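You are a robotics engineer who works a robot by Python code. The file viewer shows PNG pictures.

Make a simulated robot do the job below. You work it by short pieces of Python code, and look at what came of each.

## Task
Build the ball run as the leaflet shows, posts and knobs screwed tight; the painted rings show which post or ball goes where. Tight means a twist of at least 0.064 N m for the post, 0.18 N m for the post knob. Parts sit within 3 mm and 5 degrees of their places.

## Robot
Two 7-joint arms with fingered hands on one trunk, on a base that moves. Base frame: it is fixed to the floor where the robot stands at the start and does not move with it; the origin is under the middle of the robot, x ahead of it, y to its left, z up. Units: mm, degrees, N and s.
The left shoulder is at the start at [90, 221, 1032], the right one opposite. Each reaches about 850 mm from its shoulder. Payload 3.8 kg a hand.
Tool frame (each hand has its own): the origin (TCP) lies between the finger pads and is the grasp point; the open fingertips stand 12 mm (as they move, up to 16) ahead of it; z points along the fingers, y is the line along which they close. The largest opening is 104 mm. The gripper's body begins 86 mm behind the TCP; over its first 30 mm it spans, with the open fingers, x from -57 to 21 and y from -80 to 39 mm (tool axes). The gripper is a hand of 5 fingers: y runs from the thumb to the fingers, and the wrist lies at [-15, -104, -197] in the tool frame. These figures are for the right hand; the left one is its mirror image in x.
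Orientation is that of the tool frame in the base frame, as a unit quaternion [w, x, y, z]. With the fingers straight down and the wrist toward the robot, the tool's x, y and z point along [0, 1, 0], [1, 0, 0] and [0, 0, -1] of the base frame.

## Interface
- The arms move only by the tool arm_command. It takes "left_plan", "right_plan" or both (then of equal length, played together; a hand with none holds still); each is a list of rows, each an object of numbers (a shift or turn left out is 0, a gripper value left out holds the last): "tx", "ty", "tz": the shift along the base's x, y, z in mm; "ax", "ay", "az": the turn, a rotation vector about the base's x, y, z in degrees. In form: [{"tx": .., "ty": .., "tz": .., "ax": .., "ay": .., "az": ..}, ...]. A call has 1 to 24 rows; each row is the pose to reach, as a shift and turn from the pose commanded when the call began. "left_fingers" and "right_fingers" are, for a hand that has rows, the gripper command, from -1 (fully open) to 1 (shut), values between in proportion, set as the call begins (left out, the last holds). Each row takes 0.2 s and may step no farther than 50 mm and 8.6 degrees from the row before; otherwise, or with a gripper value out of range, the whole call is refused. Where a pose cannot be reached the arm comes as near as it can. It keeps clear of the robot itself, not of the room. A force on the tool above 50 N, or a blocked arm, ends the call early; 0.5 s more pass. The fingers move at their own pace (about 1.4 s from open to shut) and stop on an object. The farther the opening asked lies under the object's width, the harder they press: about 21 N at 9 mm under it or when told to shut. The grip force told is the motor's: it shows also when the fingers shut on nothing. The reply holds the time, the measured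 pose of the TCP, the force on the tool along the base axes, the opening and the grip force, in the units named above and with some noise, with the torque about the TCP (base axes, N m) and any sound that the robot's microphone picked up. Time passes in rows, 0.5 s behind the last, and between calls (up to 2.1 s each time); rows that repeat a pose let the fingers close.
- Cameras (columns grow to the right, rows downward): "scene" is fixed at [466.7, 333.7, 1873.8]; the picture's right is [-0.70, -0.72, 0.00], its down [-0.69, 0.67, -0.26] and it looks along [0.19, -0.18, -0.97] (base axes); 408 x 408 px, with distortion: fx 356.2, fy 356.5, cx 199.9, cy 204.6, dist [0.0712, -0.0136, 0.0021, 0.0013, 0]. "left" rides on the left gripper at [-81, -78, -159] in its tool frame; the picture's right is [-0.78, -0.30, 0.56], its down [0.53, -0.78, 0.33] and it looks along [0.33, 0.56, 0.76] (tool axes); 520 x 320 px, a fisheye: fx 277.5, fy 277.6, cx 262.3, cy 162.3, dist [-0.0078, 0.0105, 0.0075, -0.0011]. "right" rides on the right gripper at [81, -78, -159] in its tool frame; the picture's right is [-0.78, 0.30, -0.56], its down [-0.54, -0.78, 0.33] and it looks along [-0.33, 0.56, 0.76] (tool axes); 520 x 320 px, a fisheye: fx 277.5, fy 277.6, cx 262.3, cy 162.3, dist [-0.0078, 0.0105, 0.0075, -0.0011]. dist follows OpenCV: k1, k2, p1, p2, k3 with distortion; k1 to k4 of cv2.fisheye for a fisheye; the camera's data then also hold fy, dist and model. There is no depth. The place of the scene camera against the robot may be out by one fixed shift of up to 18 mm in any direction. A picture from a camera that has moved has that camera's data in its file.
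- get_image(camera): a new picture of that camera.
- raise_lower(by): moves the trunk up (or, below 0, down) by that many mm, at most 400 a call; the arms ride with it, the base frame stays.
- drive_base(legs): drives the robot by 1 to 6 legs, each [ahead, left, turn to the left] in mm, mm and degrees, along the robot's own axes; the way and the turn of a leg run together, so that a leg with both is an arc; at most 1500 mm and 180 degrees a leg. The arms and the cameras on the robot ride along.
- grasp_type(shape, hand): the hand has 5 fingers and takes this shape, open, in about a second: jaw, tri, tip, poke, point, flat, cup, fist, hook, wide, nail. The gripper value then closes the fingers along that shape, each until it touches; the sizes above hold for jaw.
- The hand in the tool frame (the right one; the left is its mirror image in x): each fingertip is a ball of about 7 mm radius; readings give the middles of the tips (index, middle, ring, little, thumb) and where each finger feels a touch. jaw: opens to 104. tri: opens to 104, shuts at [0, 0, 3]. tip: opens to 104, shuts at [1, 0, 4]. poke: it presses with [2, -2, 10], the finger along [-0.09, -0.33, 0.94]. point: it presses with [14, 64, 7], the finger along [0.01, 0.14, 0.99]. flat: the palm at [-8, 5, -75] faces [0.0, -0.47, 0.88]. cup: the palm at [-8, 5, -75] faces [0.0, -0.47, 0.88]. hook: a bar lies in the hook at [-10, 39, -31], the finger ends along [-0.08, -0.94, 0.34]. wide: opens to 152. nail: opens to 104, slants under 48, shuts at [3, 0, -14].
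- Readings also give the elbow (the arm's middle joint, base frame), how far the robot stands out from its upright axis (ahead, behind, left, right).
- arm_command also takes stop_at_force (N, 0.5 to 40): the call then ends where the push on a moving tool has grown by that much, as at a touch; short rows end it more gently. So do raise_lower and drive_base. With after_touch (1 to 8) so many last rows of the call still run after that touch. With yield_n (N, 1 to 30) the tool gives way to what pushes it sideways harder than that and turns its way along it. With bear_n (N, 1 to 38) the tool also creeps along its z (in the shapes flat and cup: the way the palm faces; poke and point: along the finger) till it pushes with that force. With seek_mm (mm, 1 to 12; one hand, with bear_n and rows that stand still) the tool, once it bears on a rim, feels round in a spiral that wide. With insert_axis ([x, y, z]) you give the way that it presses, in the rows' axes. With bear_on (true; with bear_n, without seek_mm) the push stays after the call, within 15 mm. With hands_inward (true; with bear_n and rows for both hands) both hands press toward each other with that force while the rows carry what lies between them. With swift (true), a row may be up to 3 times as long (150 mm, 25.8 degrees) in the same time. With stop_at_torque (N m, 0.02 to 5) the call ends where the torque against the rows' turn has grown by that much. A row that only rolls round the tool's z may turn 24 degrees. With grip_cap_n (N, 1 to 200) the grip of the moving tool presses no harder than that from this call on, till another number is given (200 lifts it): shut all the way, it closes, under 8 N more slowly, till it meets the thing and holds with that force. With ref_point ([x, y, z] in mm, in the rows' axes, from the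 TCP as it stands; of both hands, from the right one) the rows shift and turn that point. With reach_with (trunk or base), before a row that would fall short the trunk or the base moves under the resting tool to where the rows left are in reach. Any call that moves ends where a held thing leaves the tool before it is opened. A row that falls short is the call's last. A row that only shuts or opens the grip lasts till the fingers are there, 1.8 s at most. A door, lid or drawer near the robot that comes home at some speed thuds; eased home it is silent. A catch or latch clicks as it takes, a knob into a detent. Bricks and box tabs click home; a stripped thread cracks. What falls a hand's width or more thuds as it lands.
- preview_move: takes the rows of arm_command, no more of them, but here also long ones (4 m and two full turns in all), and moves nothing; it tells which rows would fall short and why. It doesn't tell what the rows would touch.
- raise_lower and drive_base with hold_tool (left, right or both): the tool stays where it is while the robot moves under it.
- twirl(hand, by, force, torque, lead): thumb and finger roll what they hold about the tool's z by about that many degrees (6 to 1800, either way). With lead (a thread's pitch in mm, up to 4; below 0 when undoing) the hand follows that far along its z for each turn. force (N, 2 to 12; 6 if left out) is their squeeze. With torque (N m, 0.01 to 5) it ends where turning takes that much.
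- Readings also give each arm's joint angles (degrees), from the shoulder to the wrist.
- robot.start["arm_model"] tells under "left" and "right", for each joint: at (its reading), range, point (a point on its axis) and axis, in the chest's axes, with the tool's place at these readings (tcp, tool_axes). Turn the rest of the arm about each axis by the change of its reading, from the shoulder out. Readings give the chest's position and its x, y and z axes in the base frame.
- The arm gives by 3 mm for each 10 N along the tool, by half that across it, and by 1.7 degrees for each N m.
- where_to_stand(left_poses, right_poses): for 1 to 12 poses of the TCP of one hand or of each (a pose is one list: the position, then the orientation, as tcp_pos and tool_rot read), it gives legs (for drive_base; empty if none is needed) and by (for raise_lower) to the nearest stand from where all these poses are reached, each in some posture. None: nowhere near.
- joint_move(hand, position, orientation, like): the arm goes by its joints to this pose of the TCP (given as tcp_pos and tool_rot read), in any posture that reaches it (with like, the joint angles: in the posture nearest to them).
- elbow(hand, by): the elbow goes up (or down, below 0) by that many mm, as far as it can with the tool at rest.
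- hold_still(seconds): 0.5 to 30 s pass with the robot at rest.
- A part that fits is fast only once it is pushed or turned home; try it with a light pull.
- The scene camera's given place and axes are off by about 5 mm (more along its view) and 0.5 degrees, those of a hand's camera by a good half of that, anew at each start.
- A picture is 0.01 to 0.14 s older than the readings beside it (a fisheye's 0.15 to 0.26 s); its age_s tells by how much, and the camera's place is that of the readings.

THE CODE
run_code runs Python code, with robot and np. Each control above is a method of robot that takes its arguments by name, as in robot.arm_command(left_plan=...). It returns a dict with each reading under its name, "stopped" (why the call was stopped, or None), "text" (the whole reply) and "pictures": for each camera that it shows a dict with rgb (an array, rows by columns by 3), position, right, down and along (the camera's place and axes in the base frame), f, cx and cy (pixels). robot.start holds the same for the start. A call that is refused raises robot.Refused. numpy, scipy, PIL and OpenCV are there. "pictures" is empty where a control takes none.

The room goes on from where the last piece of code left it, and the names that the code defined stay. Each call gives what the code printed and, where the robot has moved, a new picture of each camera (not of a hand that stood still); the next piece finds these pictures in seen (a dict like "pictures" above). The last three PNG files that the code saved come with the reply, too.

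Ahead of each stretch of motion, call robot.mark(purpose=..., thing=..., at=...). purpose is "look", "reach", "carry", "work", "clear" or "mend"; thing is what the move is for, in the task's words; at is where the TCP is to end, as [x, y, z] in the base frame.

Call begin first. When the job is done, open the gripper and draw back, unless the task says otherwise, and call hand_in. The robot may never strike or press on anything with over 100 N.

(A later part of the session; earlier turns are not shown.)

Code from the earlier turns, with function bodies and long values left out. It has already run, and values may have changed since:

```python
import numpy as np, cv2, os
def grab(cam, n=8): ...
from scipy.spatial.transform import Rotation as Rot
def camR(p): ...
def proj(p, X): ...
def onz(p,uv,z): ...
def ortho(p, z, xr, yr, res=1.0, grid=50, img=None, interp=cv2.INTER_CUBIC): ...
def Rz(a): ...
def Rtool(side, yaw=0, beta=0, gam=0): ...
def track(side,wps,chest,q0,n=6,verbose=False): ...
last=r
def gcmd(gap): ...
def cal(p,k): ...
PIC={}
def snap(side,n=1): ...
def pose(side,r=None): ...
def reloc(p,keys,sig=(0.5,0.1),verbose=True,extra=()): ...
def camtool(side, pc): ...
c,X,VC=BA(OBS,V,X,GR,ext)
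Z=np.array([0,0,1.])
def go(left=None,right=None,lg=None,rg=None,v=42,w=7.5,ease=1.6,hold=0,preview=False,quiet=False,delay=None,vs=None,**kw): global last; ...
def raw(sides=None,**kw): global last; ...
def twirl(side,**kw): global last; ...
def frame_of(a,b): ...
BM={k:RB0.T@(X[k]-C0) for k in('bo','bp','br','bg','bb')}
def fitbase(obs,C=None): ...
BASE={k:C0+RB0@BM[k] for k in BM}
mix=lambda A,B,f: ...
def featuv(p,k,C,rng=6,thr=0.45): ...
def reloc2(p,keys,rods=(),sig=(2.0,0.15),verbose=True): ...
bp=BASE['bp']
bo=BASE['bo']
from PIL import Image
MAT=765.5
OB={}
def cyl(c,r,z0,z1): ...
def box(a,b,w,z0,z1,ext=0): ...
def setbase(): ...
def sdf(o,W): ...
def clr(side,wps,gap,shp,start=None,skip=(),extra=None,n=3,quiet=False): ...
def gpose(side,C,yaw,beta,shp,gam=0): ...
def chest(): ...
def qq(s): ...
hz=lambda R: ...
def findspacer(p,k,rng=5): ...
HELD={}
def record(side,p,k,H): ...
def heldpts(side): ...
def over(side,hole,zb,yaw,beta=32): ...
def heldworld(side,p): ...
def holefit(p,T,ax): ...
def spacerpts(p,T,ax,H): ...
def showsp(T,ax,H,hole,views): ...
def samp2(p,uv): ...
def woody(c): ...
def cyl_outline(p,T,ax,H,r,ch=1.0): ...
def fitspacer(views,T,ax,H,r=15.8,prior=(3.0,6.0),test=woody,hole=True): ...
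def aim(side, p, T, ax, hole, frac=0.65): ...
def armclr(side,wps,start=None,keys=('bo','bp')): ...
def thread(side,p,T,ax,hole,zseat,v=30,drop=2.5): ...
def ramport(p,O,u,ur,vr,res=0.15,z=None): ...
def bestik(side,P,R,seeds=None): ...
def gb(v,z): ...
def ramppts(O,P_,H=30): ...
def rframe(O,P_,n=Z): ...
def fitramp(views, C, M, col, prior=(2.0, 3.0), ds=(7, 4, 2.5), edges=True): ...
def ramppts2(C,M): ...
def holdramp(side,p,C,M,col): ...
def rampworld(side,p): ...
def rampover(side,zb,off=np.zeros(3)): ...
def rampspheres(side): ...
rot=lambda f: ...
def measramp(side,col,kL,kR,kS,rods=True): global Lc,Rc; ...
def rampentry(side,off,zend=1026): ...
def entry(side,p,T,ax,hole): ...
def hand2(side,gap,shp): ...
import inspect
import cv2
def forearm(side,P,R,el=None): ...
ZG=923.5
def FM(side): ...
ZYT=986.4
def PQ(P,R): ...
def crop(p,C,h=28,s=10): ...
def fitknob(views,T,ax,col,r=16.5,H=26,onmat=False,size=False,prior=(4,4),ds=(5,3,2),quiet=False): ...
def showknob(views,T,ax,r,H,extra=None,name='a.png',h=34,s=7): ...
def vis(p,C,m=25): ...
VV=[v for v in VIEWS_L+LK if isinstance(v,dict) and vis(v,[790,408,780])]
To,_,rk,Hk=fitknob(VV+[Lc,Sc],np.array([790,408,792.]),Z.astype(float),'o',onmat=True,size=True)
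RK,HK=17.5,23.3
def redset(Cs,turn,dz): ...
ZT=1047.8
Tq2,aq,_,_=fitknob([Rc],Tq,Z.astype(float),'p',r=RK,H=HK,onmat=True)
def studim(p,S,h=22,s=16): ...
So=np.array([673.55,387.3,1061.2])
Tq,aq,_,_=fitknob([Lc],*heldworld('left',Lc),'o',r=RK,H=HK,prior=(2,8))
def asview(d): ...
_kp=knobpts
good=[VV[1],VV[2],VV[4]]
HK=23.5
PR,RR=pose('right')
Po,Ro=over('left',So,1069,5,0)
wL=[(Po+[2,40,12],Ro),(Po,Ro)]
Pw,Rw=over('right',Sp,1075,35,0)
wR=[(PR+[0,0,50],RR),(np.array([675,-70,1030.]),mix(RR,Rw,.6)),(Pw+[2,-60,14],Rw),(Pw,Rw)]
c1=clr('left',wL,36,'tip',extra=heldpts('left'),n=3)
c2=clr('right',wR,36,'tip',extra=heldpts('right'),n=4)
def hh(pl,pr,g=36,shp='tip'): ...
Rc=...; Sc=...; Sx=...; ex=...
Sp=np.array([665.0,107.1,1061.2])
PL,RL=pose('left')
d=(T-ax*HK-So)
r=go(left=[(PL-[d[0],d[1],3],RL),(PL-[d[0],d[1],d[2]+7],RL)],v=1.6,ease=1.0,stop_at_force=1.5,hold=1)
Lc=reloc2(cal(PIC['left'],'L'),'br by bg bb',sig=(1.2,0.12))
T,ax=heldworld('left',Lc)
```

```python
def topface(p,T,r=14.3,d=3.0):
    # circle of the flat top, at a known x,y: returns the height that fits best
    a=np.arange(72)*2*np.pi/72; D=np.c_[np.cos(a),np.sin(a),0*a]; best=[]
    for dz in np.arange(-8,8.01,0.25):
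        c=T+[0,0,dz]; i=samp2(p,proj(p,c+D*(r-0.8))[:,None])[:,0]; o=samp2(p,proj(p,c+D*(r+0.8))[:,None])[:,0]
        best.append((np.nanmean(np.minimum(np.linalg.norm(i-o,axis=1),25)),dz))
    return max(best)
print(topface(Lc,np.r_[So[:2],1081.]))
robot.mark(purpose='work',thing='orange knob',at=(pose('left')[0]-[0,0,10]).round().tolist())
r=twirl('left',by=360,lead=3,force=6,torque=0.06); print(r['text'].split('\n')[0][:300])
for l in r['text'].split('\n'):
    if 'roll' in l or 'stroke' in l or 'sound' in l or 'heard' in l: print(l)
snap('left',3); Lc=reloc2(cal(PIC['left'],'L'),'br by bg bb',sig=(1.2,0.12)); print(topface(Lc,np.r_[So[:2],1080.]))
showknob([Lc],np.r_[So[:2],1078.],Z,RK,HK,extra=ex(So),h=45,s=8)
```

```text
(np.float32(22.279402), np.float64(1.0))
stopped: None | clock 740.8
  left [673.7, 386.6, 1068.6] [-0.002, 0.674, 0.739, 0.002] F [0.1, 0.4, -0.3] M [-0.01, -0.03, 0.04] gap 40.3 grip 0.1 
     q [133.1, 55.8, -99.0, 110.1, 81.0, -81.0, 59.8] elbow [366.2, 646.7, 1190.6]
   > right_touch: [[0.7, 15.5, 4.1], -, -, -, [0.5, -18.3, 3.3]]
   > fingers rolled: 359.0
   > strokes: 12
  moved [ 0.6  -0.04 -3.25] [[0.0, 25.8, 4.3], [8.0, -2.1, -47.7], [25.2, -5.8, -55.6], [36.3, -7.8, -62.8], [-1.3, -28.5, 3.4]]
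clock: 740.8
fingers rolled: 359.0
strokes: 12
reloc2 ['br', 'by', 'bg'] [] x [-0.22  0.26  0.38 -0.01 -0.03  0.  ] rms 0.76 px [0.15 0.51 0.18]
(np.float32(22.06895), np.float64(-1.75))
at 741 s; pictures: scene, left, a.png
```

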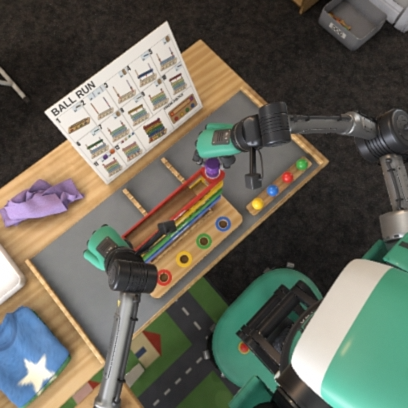

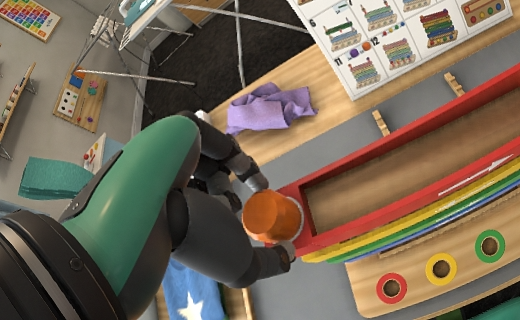

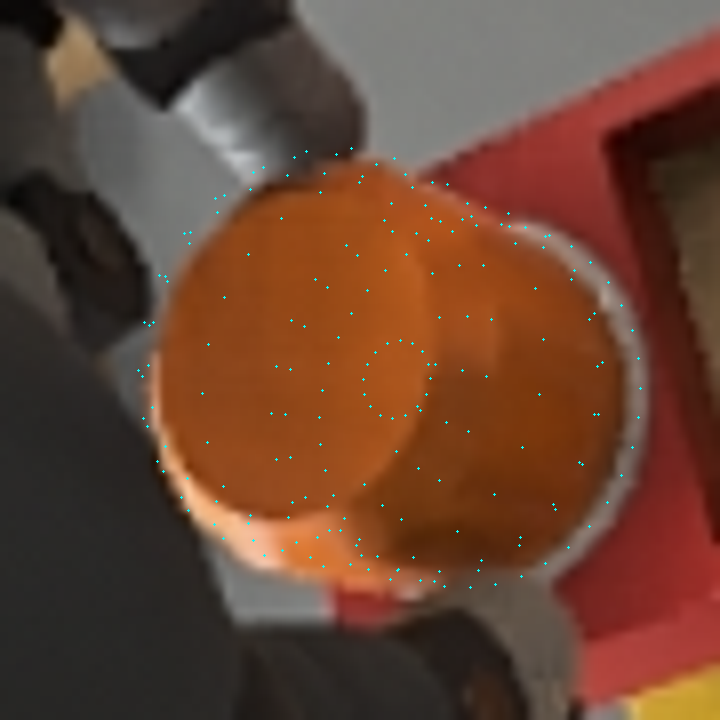

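```python
r=raw(left_plan=[dict(tx=0)],grip_cap_n=200)
r=twirl('left',by=1000,lead=3,force=9,torque=0.24)
print('\n'.join(l for l in r['text'].split('\n') if not l.startswith(('left_','right_','chest','stands','robot','trunk'))))
snap('left',3); Lc=reloc2(cal(PIC['left'],'L'),'br by bg bb',sig=(1.2,0.12)); print(topface(Lc,np.r_[So[:2],1073.]))
showknob([Lc],np.r_[So[:2],1071.3],Z,RK,HK,extra=ex(So),h=45,s=8)
```

```text
stopped: None | clock 741.3
  left [673.8, 386.5, 1068.7] [-0.002, 0.674, 0.739, 0.002] F [-0.6, 0.1, -0.2] M [0.02, 0.01, -0.03] gap 41.3 grip 0.1 
     q [133.1, 55.8, -99.0, 110.1, 81.0, -81.0, 59.8] elbow [368.7, 647.9, 1193.6]
   > left_mean force: [0.0, 0.14, -0.11]
   > right_mean force: [0.02, -0.1, 0.07]
   > right_touch: [[0.7, 15.5, 3.6], -, -, -, [-0.6, -18.6, 3.5]]
   > left joints allow a turn about the tool's z of: [140.0, -120.0]
  at left [ 674.08  386.41 1068.82]
stopped: None | clock 803.1
  left [673.6, 387.5, 1061.4] [-0.002, 0.674, 0.739, 0.002] F [0.2, 0.5, 0.0] M [0.01, -0.03, -0.02] gap 41.6 grip 0.1 
     q [132.4, 56.2, -99.3, 110.9, 80.2, -80.4, 60.3] elbow [366.5, 647.0, 1189.4]
   > left_mean force: [-0.06, -0.02, 0.09]
   > right_mean force: [-0.08, 0.1, -0.15]
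   > right_touch: [[1.0, 16.5, 3.8], -, -, -, [-0.6, -18.0, 2.9]]
   > fingers rolled: 998.0
   > strokes: 30
  moved [ 0.22  0.23 -7.75] [[-2.0, 26.7, 4.4], [8.7, -3.4, -50.9], [25.3, -4.0, -58.9], [36.3, -6.3, -64.9], [2.0, -29.0, 2.5]]
clock: 803.1
fingers rolled: 998.0
strokes: 30
reloc2 ['br', 'by', 'bg'] [] x [ 0.57 -0.33  0.32 -0.09 -0.06 -0.18] rms 1.32 px [0.18 0.27 0.94]
(np.float32(22.28097), np.float64(-0.75))
at 803 s; pictures: scene, right, left, a.png
```

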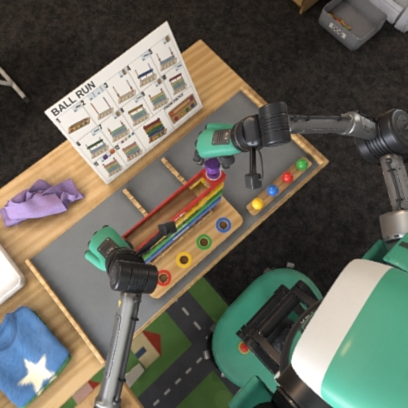

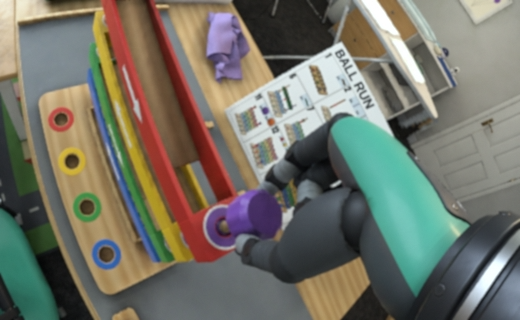

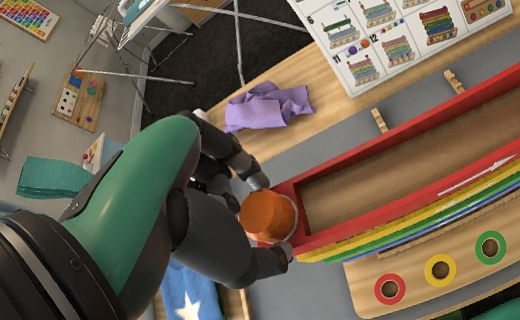

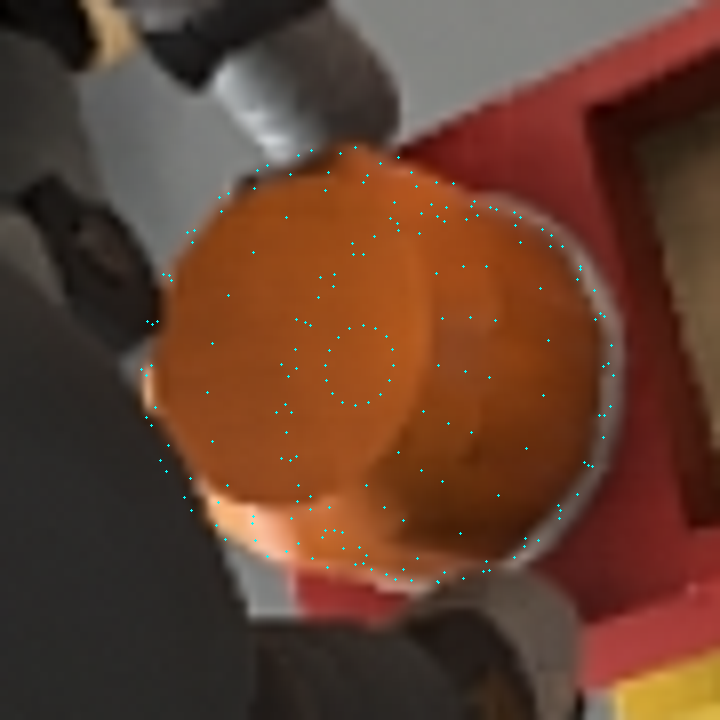

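```python
print(last['clock'])
SCAM={k:v for k,v in Sc.items() if k!='rgb'}
def scene2(rings='br by bg bb'):
    global Sx,Sc,bo,bp
    Sx=grab('scene',8); Sc=dict(SCAM); Sc['rgb']=Sx['rgb']
    fitbase([(Sc,rings)]); bo,bp=BASE['bo'],BASE['bp']; setbase()
    for k in ('bo','bp','br','by','bg','bb'): X[k]=BASE[k].copy()
bo0,bp0=bo.copy(),bp.copy()
scene2('br bg bb'); print('moved',bo-bo0,bp-bp0)
So=So+np.r_[(bo-bo0)[:2],0]; Sp=Sp+np.r_[(bp-bp0)[:2],0]; print(So,Sp)
snap('left',4); snap('right',4)
Lc=reloc2(cal(PIC['left'],'L'),'br by bg bb',sig=(1.2,0.12)); Rc=reloc2(cal(PIC['right'],'R'),'br by bg bb',sig=(1.2,0.12))
print(topface(Lc,np.r_[So[:2],1072.])); t,R=camtool('left',Lc); print('stud axis in left tool',R.T@(np.r_[So[:2],1060]-t))
Tr,axr=heldworld('right',Rc); print('right',Tr-axr*HK-Sp)
showknob([Lc],np.r_[So[:2],1071.3],Z,RK,HK,extra=ex(So),h=45,s=8); showknob([Rc],Tr,axr,RK,HK,extra=ex(Sp),h=55,s=7,name='b.png')
```

```text
803.1
   br [-0.12 -0.11] 0.19 43
   bg [0.1  0.08] 0.18 48
   bb [ 0. -0.] 0.11 48
base moved [-0.01  0.04  0.03] rms 0.04 bo [673.38 387.41 787.24] bp [664.16 107.61 787.26] yaw -1.89
moved [-0.09  0.04  0.  ] [0.07 0.04 0.  ]
[ 673.46  387.34 1061.2 ] [ 665.07  107.14 1061.2 ]
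reloc2 ['br', 'by', 'bg'] [] x [ 0.18 -0.56  0.41 -0.09 -0.08 -0.21] rms 1.37 px [0.44 0.39 0.67]
reloc2 ['br', 'by', 'bg', 'bb'] [] x [ 2.05  0.47  1.15  0.17  0.08 -0.33] rms 1.53 px [0.46 0.33 0.32 0.72]
(np.float32(22.250036), np.float64(1.25))
stud axis in left tool [ 1.47 -1.59  0.63]
right [ 1.76  0.12 13.63]
at 803 s; pictures: a.png, b.png
```

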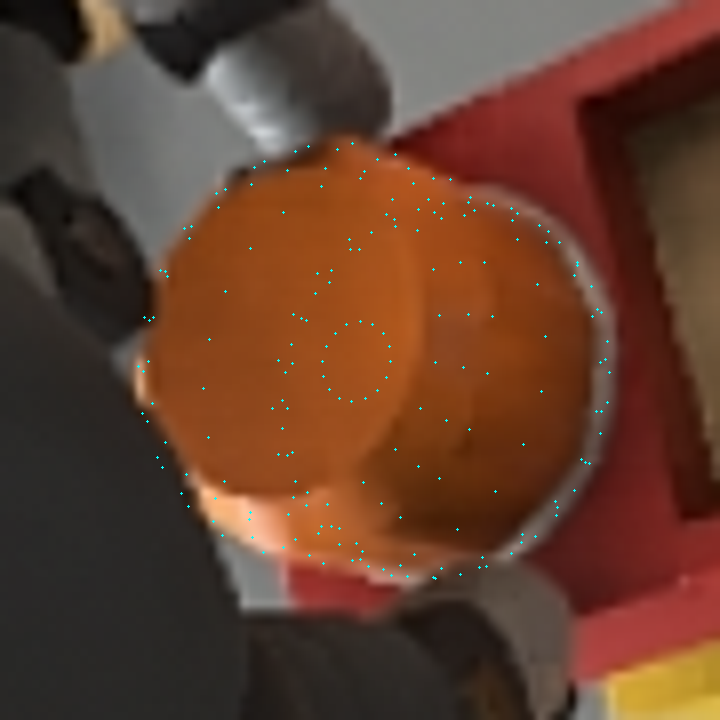

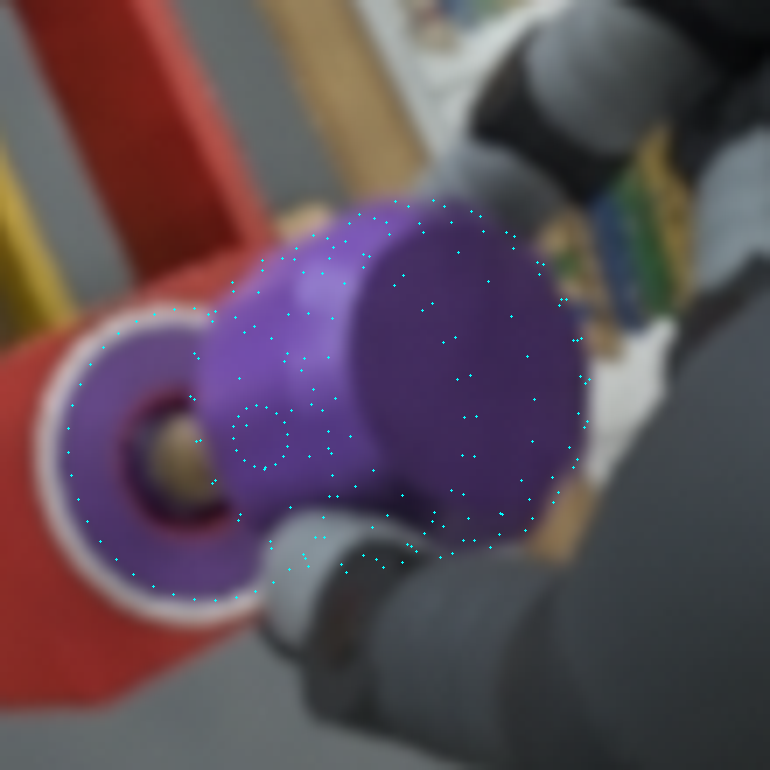

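```python
S0=cal(Sx,'S'); print('SCAM - raw',SCAM['position']-S0['position'],np.degrees(Rot.from_matrix(camR(Sc).T@camR(S0)).as_rotvec()))
for k in ('br','by','bg','bb'):
    o=[]
    for p in (S0,Sc,cal(PIC['left'],'L'),cal(PIC['right'],'R')):
        uv=featuv(p,k,X[k]); o.append(None if uv is None else (onz(p,uv,787.24)-X[k])[:2].round(1).tolist())
    print(k,o)
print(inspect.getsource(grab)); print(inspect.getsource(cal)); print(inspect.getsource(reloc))
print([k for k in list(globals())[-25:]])
Image.fromarray(cv2.resize(Sx['rgb'][120:320,90:290].astype(np.uint8),None,fx=5,fy=5,interpolation=cv2.INTER_CUBIC)).save('c.png')
```

```text
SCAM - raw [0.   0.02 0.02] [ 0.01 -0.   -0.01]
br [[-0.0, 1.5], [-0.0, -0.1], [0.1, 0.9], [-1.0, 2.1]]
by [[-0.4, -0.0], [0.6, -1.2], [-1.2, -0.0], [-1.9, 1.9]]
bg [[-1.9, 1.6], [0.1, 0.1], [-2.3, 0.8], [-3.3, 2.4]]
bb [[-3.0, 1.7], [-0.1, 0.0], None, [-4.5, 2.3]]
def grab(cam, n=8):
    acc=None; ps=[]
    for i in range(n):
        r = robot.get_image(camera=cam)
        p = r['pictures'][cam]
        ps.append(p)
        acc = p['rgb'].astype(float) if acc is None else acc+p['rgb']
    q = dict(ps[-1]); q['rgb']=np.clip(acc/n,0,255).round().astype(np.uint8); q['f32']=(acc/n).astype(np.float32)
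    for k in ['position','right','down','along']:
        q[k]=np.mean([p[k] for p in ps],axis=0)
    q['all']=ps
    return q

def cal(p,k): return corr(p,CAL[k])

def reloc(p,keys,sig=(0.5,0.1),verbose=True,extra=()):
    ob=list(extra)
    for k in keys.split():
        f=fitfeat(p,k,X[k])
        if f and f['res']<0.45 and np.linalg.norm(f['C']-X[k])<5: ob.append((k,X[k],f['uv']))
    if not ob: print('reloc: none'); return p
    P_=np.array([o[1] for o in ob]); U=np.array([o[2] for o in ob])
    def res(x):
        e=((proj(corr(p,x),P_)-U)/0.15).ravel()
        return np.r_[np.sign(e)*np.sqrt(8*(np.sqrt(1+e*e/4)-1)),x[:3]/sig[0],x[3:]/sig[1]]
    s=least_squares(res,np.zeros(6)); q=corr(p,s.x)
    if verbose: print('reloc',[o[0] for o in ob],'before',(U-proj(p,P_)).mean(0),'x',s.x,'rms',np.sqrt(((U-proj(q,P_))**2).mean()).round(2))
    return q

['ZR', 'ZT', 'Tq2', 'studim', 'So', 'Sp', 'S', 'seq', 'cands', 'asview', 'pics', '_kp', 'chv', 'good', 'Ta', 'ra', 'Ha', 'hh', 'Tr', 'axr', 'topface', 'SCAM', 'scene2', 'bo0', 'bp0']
at 803 s; pictures: c.png
```

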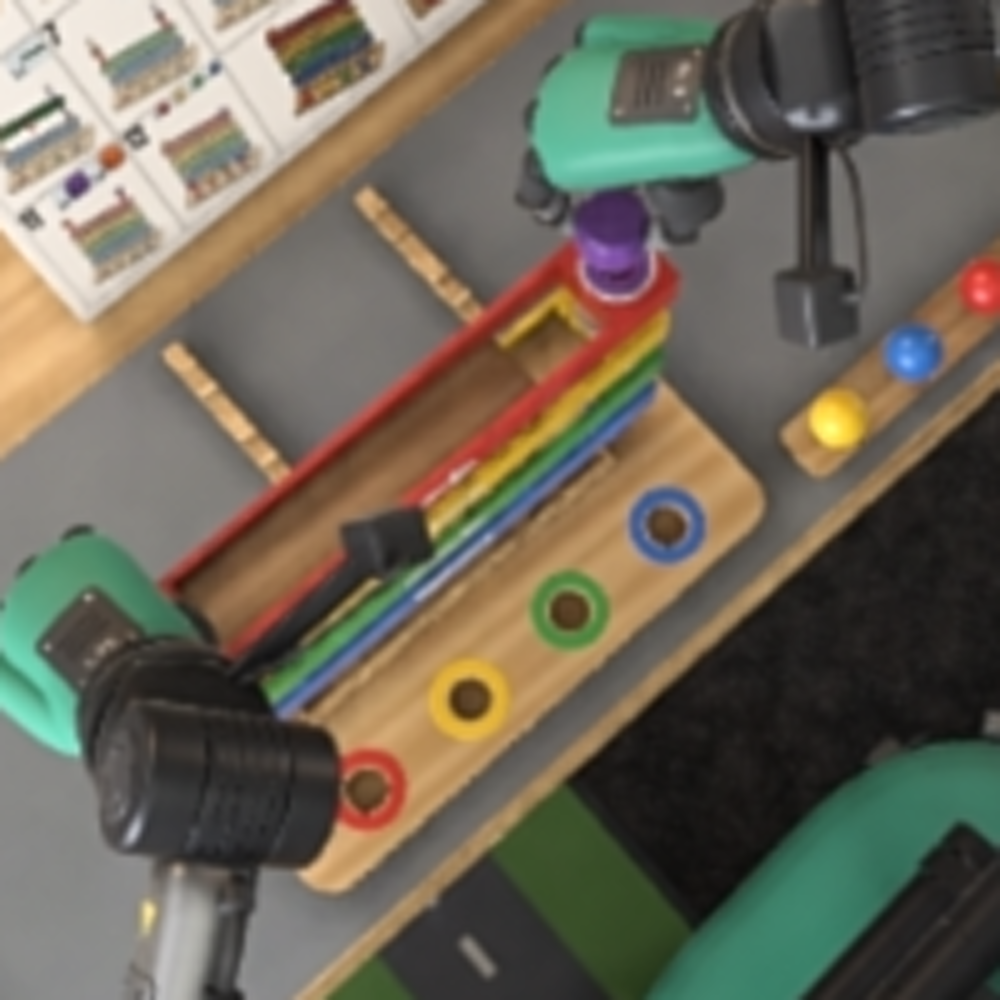

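```python
def scene2(rings='br bg bb'):
    global Sx,Sc,bo,bp,So,Sp
    Sx=grab('scene',8); Sc=cal(Sx,'S'); b0,p0=bo.copy(),bp.copy()
    fitbase([(Sc,rings)]); bo,bp=BASE['bo'],BASE['bp']; setbase()
    for k in ('bo','bp','br','bg','bb'): X[k]=BASE[k].copy()
    X['by']=X['bg']+(X['br']-X['bb'])/3
    So=So+np.r_[(bo-b0)[:2],0]; Sp=Sp+np.r_[(bp-p0)[:2],0]
    OB['red']=box(bo,bp,50,ZT-30,ZT,ext=20); OB['yellow']=box(bo,bp,50,ZYT-30,ZYT,ext=20); OB['green']=box(bo,bp,50,ZG-30,ZG,ext=20); OB['blue']=box(bo,bp,50,831.3,861.5,ext=20)
    print('studs',So,Sp)
scene2()
Lc=reloc2(cal(PIC['left'],'L'),'br by bg bb',sig=(1.2,0.12)); Rc=reloc2(cal(PIC['right'],'R'),'br by bg bb',sig=(1.2,0.12))
print(topface(Lc,np.r_[So[:2],1072.])); t,R=camtool('left',Lc); print('stud axis in left tool',R.T@(np.r_[So[:2],1060]-t),t)
Tr,axr=heldworld('right',Rc); print('right',Tr-axr*HK-Sp)
showknob([Lc],np.r_[So[:2],1071.3],Z,RK,HK,extra=ex(So),h=45,s=8); showknob([Rc],Tr,axr,RK,HK,extra=ex(Sp),h=55,s=7,name='b.png')
```

```text
br [-0.04  1.51] 0.29 46
   bg [-1.87  1.64] 0.18 48
   bb [-3.    1.68] 0.11 48
base moved [-1.51  0.63 -0.7 ] rms 0.03 bo [673.57 387.97 787.24] bp [660.95 108.3  787.26] yaw -2.58
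studs [ 673.65  387.9  1061.2 ] [ 661.86  107.83 1061.2 ]
reloc2 ['br', 'by', 'bg'] [] x [-0.44  0.35  0.46 -0.04 -0.05 -0.03] rms 0.75 px [0.22 0.44 0.14]
reloc2 ['br', 'by', 'bg', 'bb'] [] x [ 0.94  0.04  0.26  0.05  0.05 -0.08] rms 0.49 px [0.03 0.19 0.09 0.13]
(np.float32(22.026937), np.float64(1.5))
stud axis in left tool [ 1.08 -1.    0.69] [ 674.74  386.92 1060.69]
right [ 3.4   0.07 13.62]
at 803 s; pictures: a.png, b.png
```

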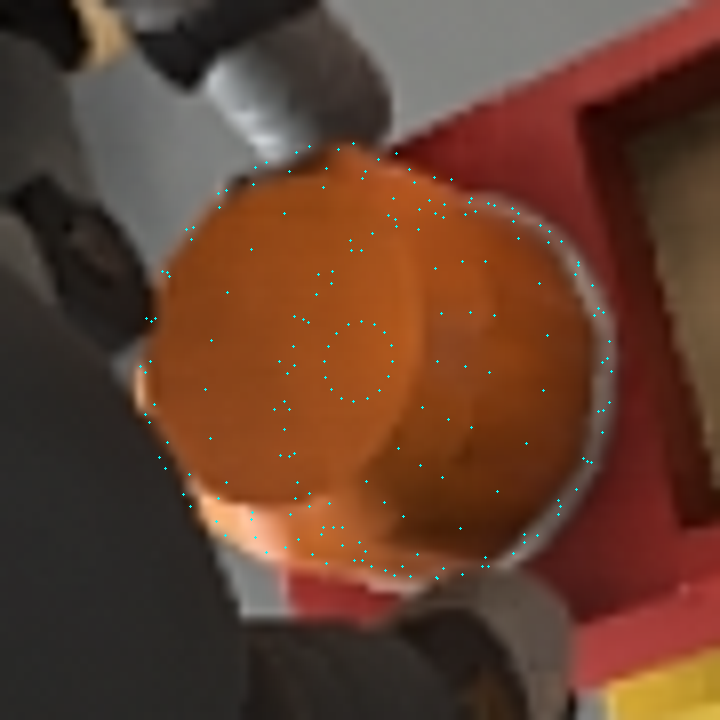

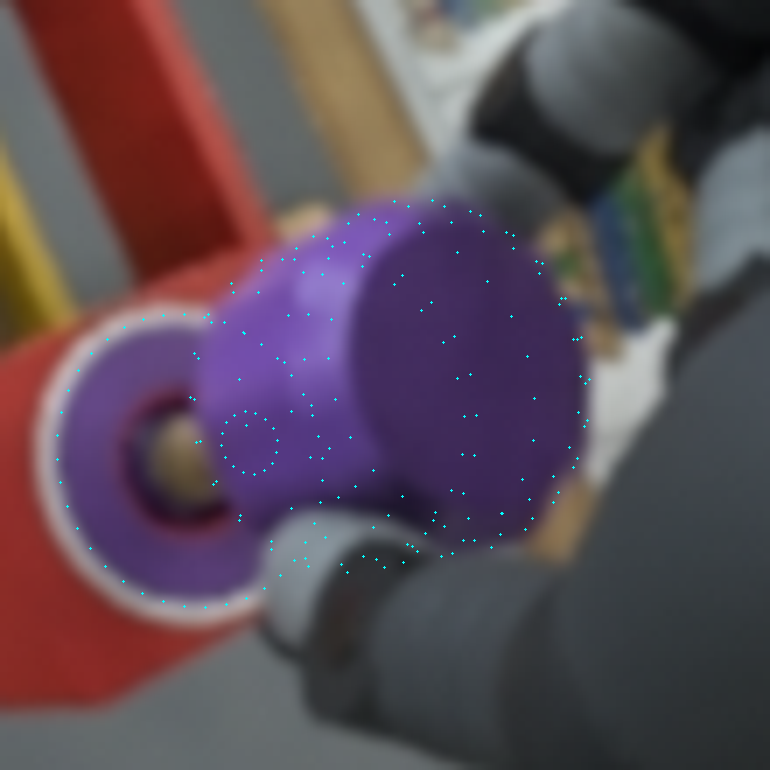

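```python
PL,RL=pose('left')
robot.mark(purpose='work',thing='orange knob',at=(PL+[0,0,2]).round().tolist())
r=go(left=[(PL+[-0.5,0.5,3.5],RL)],v=4,quiet=True)
r=twirl('left',by=300,lead=3,force=11,torque=0.24)
def rep(r): print('\n'.join(l for l in r['text'].split('\n') if not l.startswith(('left_','right_','chest','stands','robot','trunk'))))
rep(r)
scene2(); snap('left',3); Lc=reloc2(cal(PIC['left'],'L'),'br by bg bb',sig=(1.2,0.12)); print(topface(Lc,np.r_[So[:2],1072.])); t,R=camtool('left',Lc); print('stud axis in left tool',R.T@(np.r_[So[:2],1060]-t),t)
showknob([Lc],np.r_[So[:2],1071.3],Z,RK,HK,extra=ex(So),h=45,s=8)
```

```text
stopped: None | clock 823.1
  left [673.4, 386.6, 1063.5] [-0.002, 0.674, 0.739, 0.002] F [-0.2, 1.0, 1.0] M [0.01, 0.05, 0.0] gap 41.2 grip 0.1 
     q [132.4, 56.3, -99.2, 111.0, 80.2, -80.6, 60.2] elbow [366.5, 647.0, 1189.4]
   > left_mean force: [-0.04, -0.05, -0.06]
   > right_mean force: [-0.12, 0.07, -0.06]
   > right_touch: [[0.3, 16.0, 4.4], -, -, -, [0.1, -17.5, 3.2]]
   > fingers rolled: 303.0
   > strokes: 8
  moved [-0.5   0.21 -1.35] [[-4.0, 25.5, 4.0], [9.5, -3.0, -50.4], [24.9, -5.5, -58.7], [36.7, -6.5, -66.3], [3.7, -27.9, 3.0]]
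clock: 823.1
fingers rolled: 303.0
strokes: 8
Traceback (most recent call last):
  File "code247", line 7, in <module>
    scene2(); snap('left',3); Lc=reloc2(cal(PIC['left'],'L'),'br by bg bb',sig=(1.2,0.12)); print(topface(Lc,np.r_[So[:2],1072.])); t,R=camtool('left',Lc); print('stud axis in left tool',R.T@(np.r_[So[:2],1060]-t),t)
    ~~~~~~^^
  File "code246", line 4, in scene2
    fitbase([(Sc,rings)]); bo,bp=BASE['bo'],BASE['bp']; setbase()
    ~~~~~~~^^^^^^^^^^^^^^
  File "code69", line 23, in fitbase
    s=least_squares(res,np.zeros(3),loss='soft_l1',f_scale=0.3); x=s.x
  File "code69", line 22, in res
    def res(x): return np.concatenate([(c0+np.r_[x[:2],0]+Rz(x[2])@R0_@BM[k]-c)[:2]*(1 if h else 0.6) for k,c,h in P_])
                       ~~~~~~~~~~~~~~^^^^^^^^^^^^^^^^^^^^^^^^^^^^^^^^^^^^^^^^^^^^^^^^^^^^^^^^^^^^^^^^^^^^^^^^^^^^^^^^^^
ValueError: need at least one array to concatenate
at 823 s; pictures: scene
```

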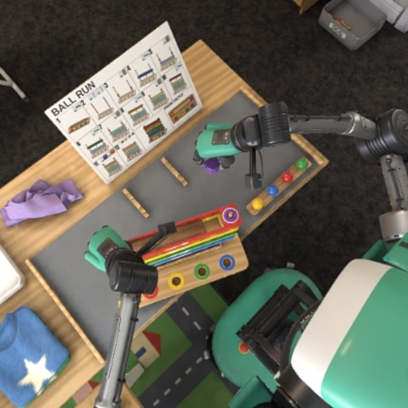

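```python
Sx=grab('scene',8); Sc=cal(Sx,'S'); snap('left',3); snap('right',3)
Image.fromarray(cv2.resize(Sx['rgb'][130:350,90:320].astype(np.uint8),None,fx=5,fy=5,interpolation=cv2.INTER_CUBIC)).save('a.png')
Image.fromarray(cv2.resize(PIC['right']['rgb'].astype(np.uint8),None,fx=2.4,fy=2.4,interpolation=cv2.INTER_CUBIC)).save('b.png')
Image.fromarray(cv2.resize(PIC['left']['rgb'].astype(np.uint8),None,fx=2.4,fy=2.4,interpolation=cv2.INTER_CUBIC)).save('c.png')
for k,uv in (('bb',(227.5,262.5)),('bg',(201.5,271.5)),('by',(176,280.5))): print(k,onz(Sc,np.array(uv),787.24))
print('Lp',onz(Sc,np.array([230.5,215.]),1047.8))
print(BASE,BM)
```

```text
bb [490.62 203.63 787.24]
bg [525.57 277.91 787.24]
by [559.17 350.04 787.24]
Lp [ 557.15  152.29 1047.8 ]
{'bo': array([673.57, 387.97, 787.24]), 'bp': array([660.95, 108.3 , 787.26]), 'br': array([592.44, 371.65, 787.23]), 'bg': array([585.26, 211.64, 787.24]), 'bb': array([581.64, 131.71, 787.22]), 'by': array([588.85, 291.64, 787.23])} {'bo': array([  0.  , 139.98,  -0.01]), 'bp': array([   0.  , -139.98,    0.01]), 'br': array([-80.31, 120.01,  -0.02]), 'bg': array([-80.27, -40.16,  -0.01]), 'bb': array([ -80.29, -120.17,   -0.03]), 'by': array([-80.29,  39.93,  -0.02])}
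at 823 s; pictures: a.png, b.png, c.png
```

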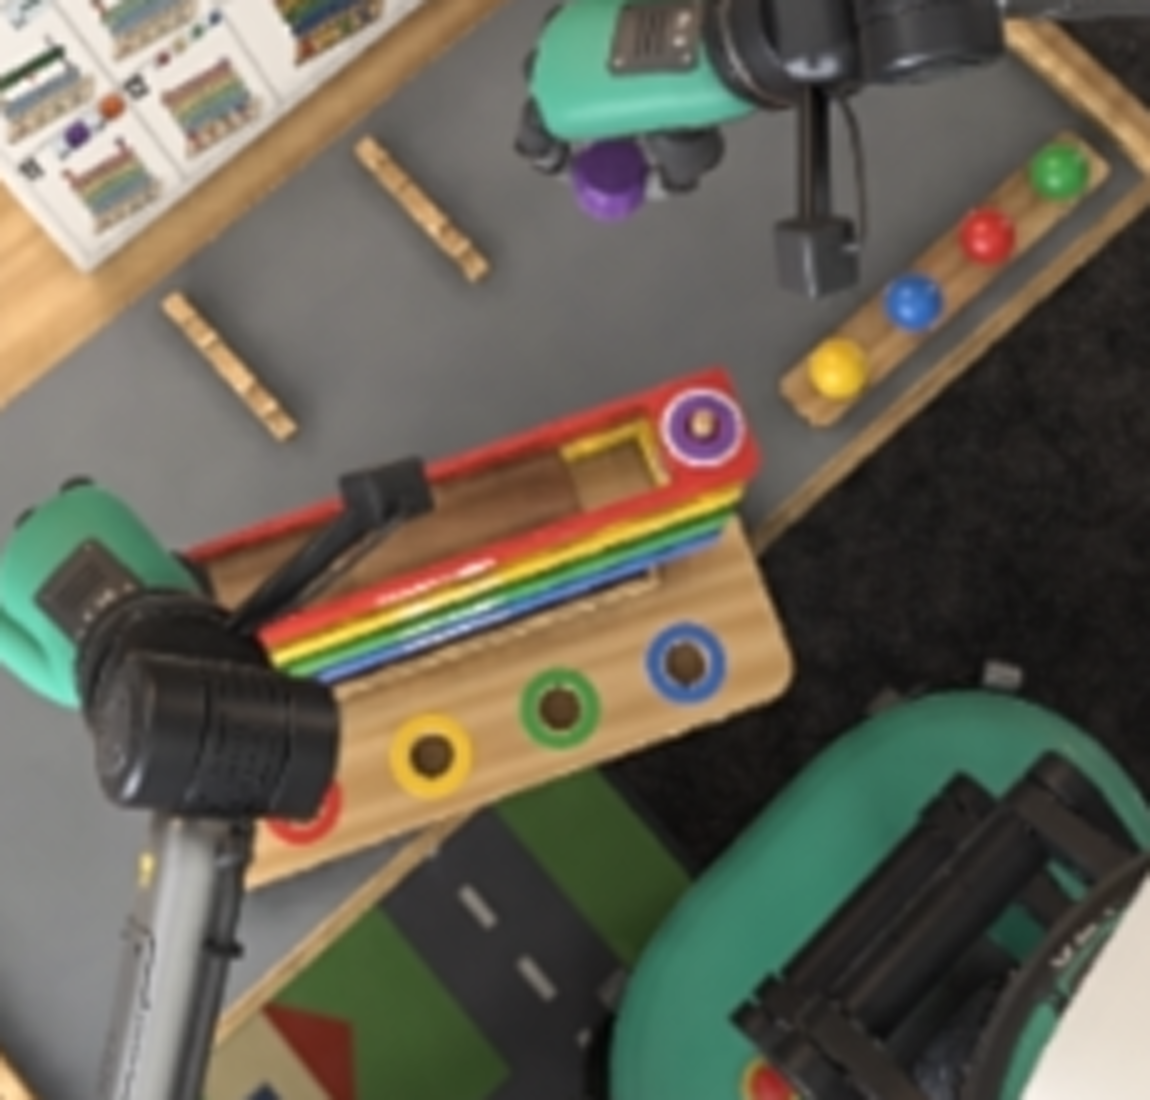

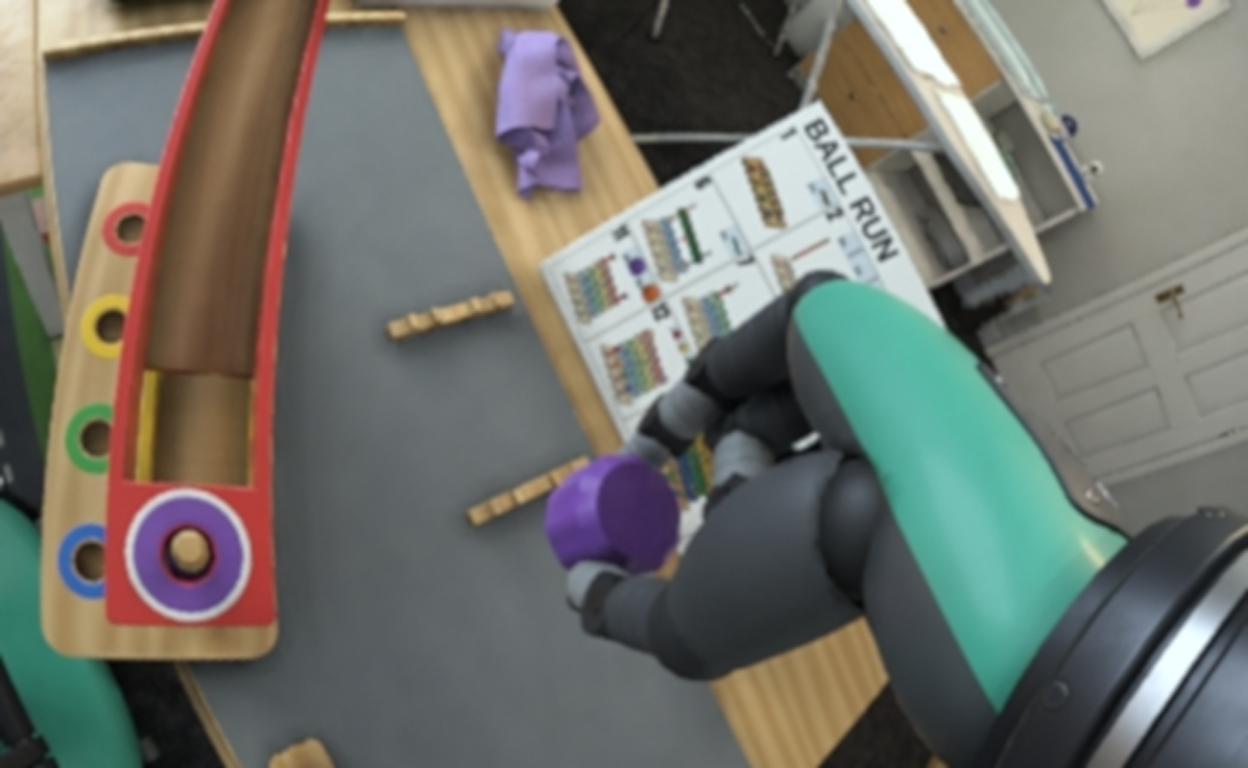

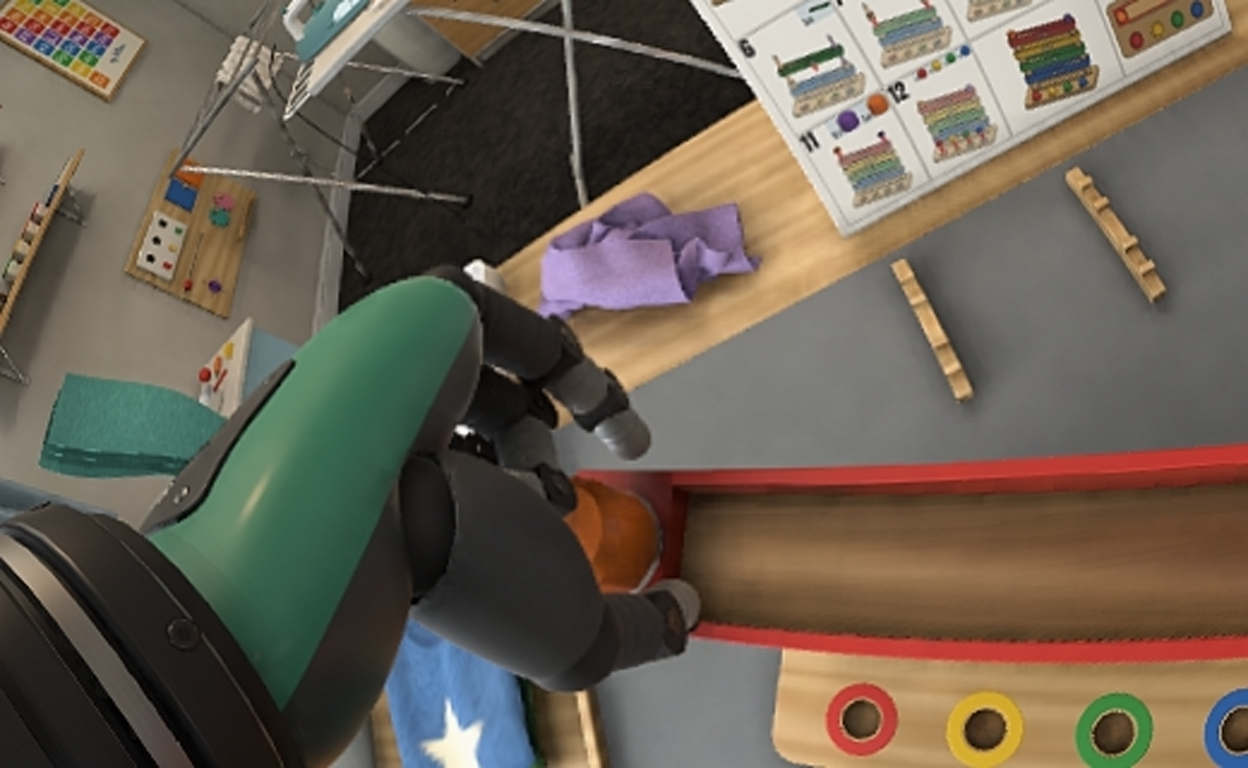

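```python
BASE_OLD={k:v.copy() for k,v in BASE.items()}
def setpose(c,yaw):
    for k in BM: BASE[k]=np.r_[c[:2],787.24]+Rz(yaw)@BM[k]
def guess(pts):
    A=np.array([BM[k][:2] for k in pts]); B=np.array([v[:2] for v in pts.values()]); a,b=A-A.mean(0),B-B.mean(0)
    yw=np.degrees(np.arctan2((a[:,0]*b[:,1]-a[:,1]*b[:,0]).sum(),(a*b).sum())); setpose(B.mean(0)-(Rz(yw)@np.r_[A.mean(0),0])[:2],yw)
guess({'bb':np.array([490.6,203.6]),'bg':np.array([525.6,277.9]),'bp':np.array([557.2,152.3])})
scene2('bg bb')
Lc=cal(PIC['left'],'L'); Rc=cal(PIC['right'],'R')
fitbase([(Sc,'bg bb'),(Lc,'br bg')]); scene2('bg bb')
def cyaw(B): u=B['bo']-B['bp']; return (B['bo']+B['bp'])/2,np.degrees(np.arctan2(-u[0],u[1]))
c1,a1=cyaw(BASE); c0,a0=cyaw(BASE_OLD); Rr=Rz(a0-a1)[:2,:2]; piv=np.linalg.solve(np.eye(2)-Rr,c0[:2]-Rr@c1[:2]); print(c1,a1,c0,a0,'pivot',piv,'in base',Rz(-a1)@np.r_[piv-c1[:2],0])
Image.fromarray(ortho(Sc,787.2,(400,780),(20,500),0.5,50)).save('a.png')
t,R=camtool('left',Lc); print('knob in left tool',R.T@(np.r_[So[:2],1060]-t))
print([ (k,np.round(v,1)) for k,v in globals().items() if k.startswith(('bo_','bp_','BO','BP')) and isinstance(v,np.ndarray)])
```

```text
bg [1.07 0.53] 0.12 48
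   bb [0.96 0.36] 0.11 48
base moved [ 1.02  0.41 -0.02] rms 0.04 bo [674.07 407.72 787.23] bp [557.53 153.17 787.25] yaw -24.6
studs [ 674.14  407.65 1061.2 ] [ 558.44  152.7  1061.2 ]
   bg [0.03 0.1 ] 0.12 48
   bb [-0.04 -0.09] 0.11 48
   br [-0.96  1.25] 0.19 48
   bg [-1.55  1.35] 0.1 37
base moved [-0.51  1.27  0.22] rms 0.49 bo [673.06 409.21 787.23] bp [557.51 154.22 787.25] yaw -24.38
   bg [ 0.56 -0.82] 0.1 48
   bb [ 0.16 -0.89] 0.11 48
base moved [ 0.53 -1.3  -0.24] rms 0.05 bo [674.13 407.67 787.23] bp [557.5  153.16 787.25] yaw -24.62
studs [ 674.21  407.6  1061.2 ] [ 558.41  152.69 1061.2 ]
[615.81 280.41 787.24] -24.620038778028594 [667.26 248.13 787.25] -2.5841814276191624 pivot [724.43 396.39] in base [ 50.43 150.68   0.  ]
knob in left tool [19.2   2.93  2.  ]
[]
at 823 s; pictures: a.png
```

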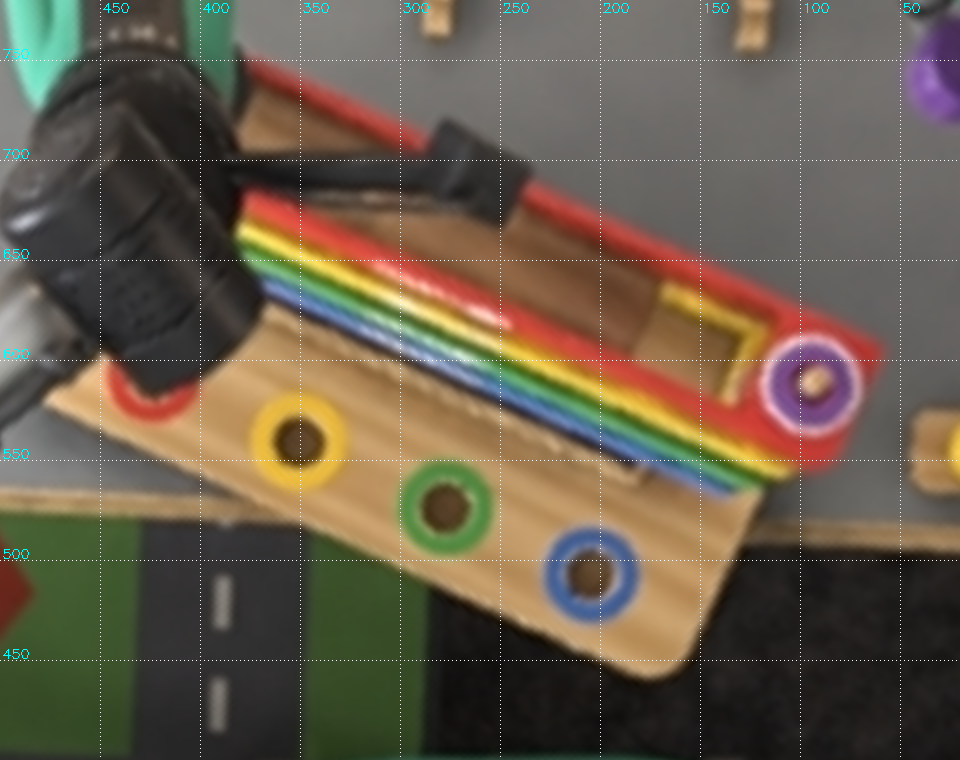

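```python
def setbase():
    c0,R0_=frame_of(BASE['bo'],BASE['bp']); P=lambda x,y:c0+R0_@np.array([x,y,0.])
    OB['base']=box(P(-39,-180),P(-39,180),158,MAT,787.3); OB['tray']=box(P(0,-121),P(0,121),54,MAT,803)
    OB['bo']=cyl(BASE['bo'],7,787,1061.5); OB['bp']=cyl(BASE['bp'],7,787,1061.5)
    OB['sp1']=cyl(BASE['bp'],16,787,1018); OB['sp2']=cyl(BASE['bo'],16,787,1018); OB['ko']=cyl(BASE['bo'],18,1047,1072.5)
setbase()
def pushpose(dth,back,yaw,beta,z=776):
    p=c1+Rz(a1)@np.array([-118-7.5-back,-140,0]); p=np.r_[piv,0]+Rz(dth)@(p-np.r_[piv,0]); R=Rtool('left',yaw,beta)
    return np.r_[p[:2],z]-R@np.array([8.5,9,3.6]),R
ch=chest(); PL,RL=pose('left')
for y0,y1,be in ((-95,-80,-10),(-95,-80,0),(-75,-60,-10),(-110,-90,-5)):
    wL=[(PL+[0,-3,45],RL),(np.array([560,400,1110.]),mix(RL,Rtool('left',y0,be),.3)),(np.array([440,290,980.]),mix(RL,Rtool('left',y0,be),.8)),(pushpose(0,22,y0,be,850)),(pushpose(0,14,y0,be))]
    wP=[pushpose(a,0,y0+(y1-y0)*a/22,be) for a in (0,7,15,22)]
    print(y0,be,wL[-1][0].round(),wP[-1][0].round()); clr('left',wL,10,'tri',n=5); armclr('left',wL); 
    o=track('left',wL+wP,ch,qq('left')); print([(round(x[1]),round(x[2])) for x in o],o[-4][0].round(),o[-4][3].round())
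    r=go(left=wL+wP,preview=True)
```

```text
-95 -10 [422. 221. 778.] [525. 121. 778.]
left ko -11 @0.00 [9, 12, 4] | bo -0 @0.00 [9, 12, 4] | mat 0 @1.00 [-8, 12, 4] | red 4 @0.00 [-8, 12, 4] | base 7 @1.00 [9, 31, -9]
left forearm 141 yellow 1.0 joint margin 0 ik err 86.8
[(0, 24), (0, 17), (62, 0), (52, 0), (0, 2), (0, 5), (0, 10), (0, 18), (0, 25)] [ 52.  55. -71. 139.  59. -57. -21.] [331. 636. 965.]
23 rows; left hand would fall short: row 11, 12, 13, 14, 15, 16, 17, 18, 19, 20, 21 (row 11: joint 4 at its end (1 is at the shoulder); short by 18.0 mm and 5.0 degrees; another posture of the arm reaches the last pose; with reach_with the robot looks for a place from which the rows are in reach)
-95 0 [423. 221. 780.] [525. 121. 780.]
left ko -11 @0.00 [9, 12, 4] | bo -0 @0.00 [9, 12, 4] | mat 3 @1.00 [-8, 12, 4] | red 4 @0.00 [-8, 12, 4] | base 5 @1.00 [11, 30, -14]
left forearm 108 yellow 1.0 joint margin 0 ik err 12.1
[(0, 24), (0, 19), (0, 0), (0, 2), (0, 8), (0, 11), (0, 16), (0, 24), (0, 31)] [ 57.  52. -71. 133.  73. -60. -24.] [348. 628. 968.]
23 rows; left hand would fall short: row 14, 15, 16 (row 14: joint 4 at its end (1 is at the shoulder); short by 22.0 mm and 4.0 degrees; another posture of the arm reaches the last pose; with reach_with the robot looks for a place from which the rows are in reach)
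-75 -10 [420. 218. 778.] [523. 117. 778.]
left ko -11 @0.00 [9, 12, 4] | bo -0 @0.00 [9, 12, 4] | mat 0 @1.00 [-8, 12, 4] | base 0 @1.00 [9, 31, -9] | red 4 @0.00 [-8, 12, 4]
left forearm 169 ko 0.0 joint margin 0 ik err 165.8
[(0, 24), (0, 17), (123, 0), (125, 0), (32, 0), (4, 0), (0, 6), (0, 14), (0, 22)] [ 49.  53. -73. 144.  36. -62.   8.] [327. 631. 952.]
21 rows; left hand would fall short: row 9, 10, 11, 12, 13, 14, 15, 16, 17, 18, 19, 20, 21 (row 9: joint 4 at its end (1 is at the shoulder); short by 33.0 mm and 7.0 degrees; another posture of the arm reaches the last pose; with reach_with the robot looks for a place from which the rows are in reach)
-110 -5 [425. 223. 779.] [527. 123. 779.]
left ko -11 @0.00 [9, 12, 4] | bo -0 @0.00 [9, 12, 4] | mat 2 @1.00 [-8, 12, 4] | red 4 @0.00 [-8, 12, 4] | base 11 @1.00 [11, 30, -14]
left forearm 97 yellow 1.0 joint margin 1 ik err 0.0
[(0, 24), (0, 18), (0, 3), (0, 4), (0, 11), (0, 13), (0, 18), (0, 25), (0, 31)] [ 58.  51. -71. 131.  80. -62. -42.] [354. 623. 968.]
25 rows; every row is in reach
at 823 s; pictures: scene
```

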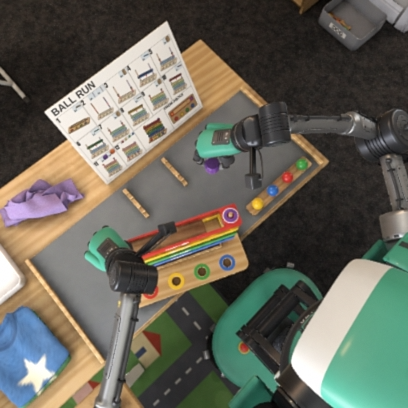

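```python
def pushpose(dth,back,yaw,beta,z=777):
    p=c1+Rz(a1)@np.array([-118-7.2-back,-140,0]); p=np.r_[piv,0]+Rz(dth)@(p-np.r_[piv,0]); R=Rtool('left',yaw,beta)
    return np.r_[p[:2],z]-R@np.array([0,0,3.6]),R
y0,y1,be=-114,-92,-3
PL,RL=pose('left'); PR,RR=pose('right')
w0=[(PL+[0,-4,40],RL)]
wL=[(np.array([590,375,1120.]),mix(RL,Rtool('left',y0,be),.35)),(np.array([455,255,1010.]),mix(RL,Rtool('left',y0,be),.95)),(pushpose(0,24,y0,be,860)),(pushpose(0,12,y0,be))]
wP=[pushpose(a,0,y0+(y1-y0)*a/22,be) for a in (0,5,11,16,22)]
c=clr('left',wL,8,'tip',start=w0[0],n=6); a=armclr('left',wL,start=w0[0])
pv=go(left=w0+wL+wP,preview=True)
if all(d>11 or k in('mat',) for d,k,_,_ in c) and a>15 and 'every row is in reach' in pv['text']:
    robot.mark(purpose='mend',thing='base of the ball run',at=wL[-1][0].round().tolist())
    r=go(left=w0,right=[(PR+[0,0,20],RR)],v=25,quiet=True)
    r=go(left=wL,lg=gcmd(6),v=36,hold=2)
    snap('left',3); Lc=cal(PIC['left'],'L'); print(r['left_fingertips'])
    im=np.array(Image.fromarray(Lc['rgb']).resize((1300,800),Image.BICUBIC))
    E=np.array([c1+Rz(a1)@np.array([-118,y,z]) for y in np.linspace(-180,180,73) for z in (0,-21.7)])
    for u in (proj(Lc,E)+0.5)*2.5: cv2.circle(im,(int(u[0]),int(u[1])),1,(0,255,255),-1)
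    Image.fromarray(im).save('a.png')
```

```text
left mat 4 @1.00 [0, 11, 4] | base 11 @1.00 [0, 30, -9] | ko 20 @0.00 [0, 11, 4] | bo 34 @0.00 [0, 11, 4] | red 44 @0.00 [0, 11, 4] | yellow 54 @1.00 [15, -104, -197]
left forearm 71 yellow 1.0 joint margin 8 ik err 0.0
28 rows; every row is in reach
stopped: None | clock 830.2
  left [430.4, 210.3, 780.5] [0.004, 0.978, -0.208, 0.025] F [0.0, -0.4, 0.3] M [-0.02, -0.01, 0.02] gap 6.3 grip 0.0 
     q [95.6, 47.9, -108.4, 128.4, 96.3, -43.2, -44.7] elbow [414.8, 618.8, 1069.5]
   > left_mean force: [0.42, 0.0, -0.36]
   > right_mean force: [0.47, -0.48, 0.11]
   > right_touch: [[-0.2, 17.3, 4.0], -, -, -, [0.9, -18.5, 3.0]]
   > left joints allow a turn about the tool's z of: [180.0, -50.0]
  at left [432.12 210.6  780.05] err [-0.47  0.23 -0.55] [ 0.09  0.01 -0.03]
[[-0.8, 9.4, 3.8], [8.4, -2.7, -46.8], [24.8, -7.2, -55.3], [37.4, -7.4, -60.6], [-0.2, -11.0, 2.9]]
at 830 s; pictures: scene, right, left, a.png
```

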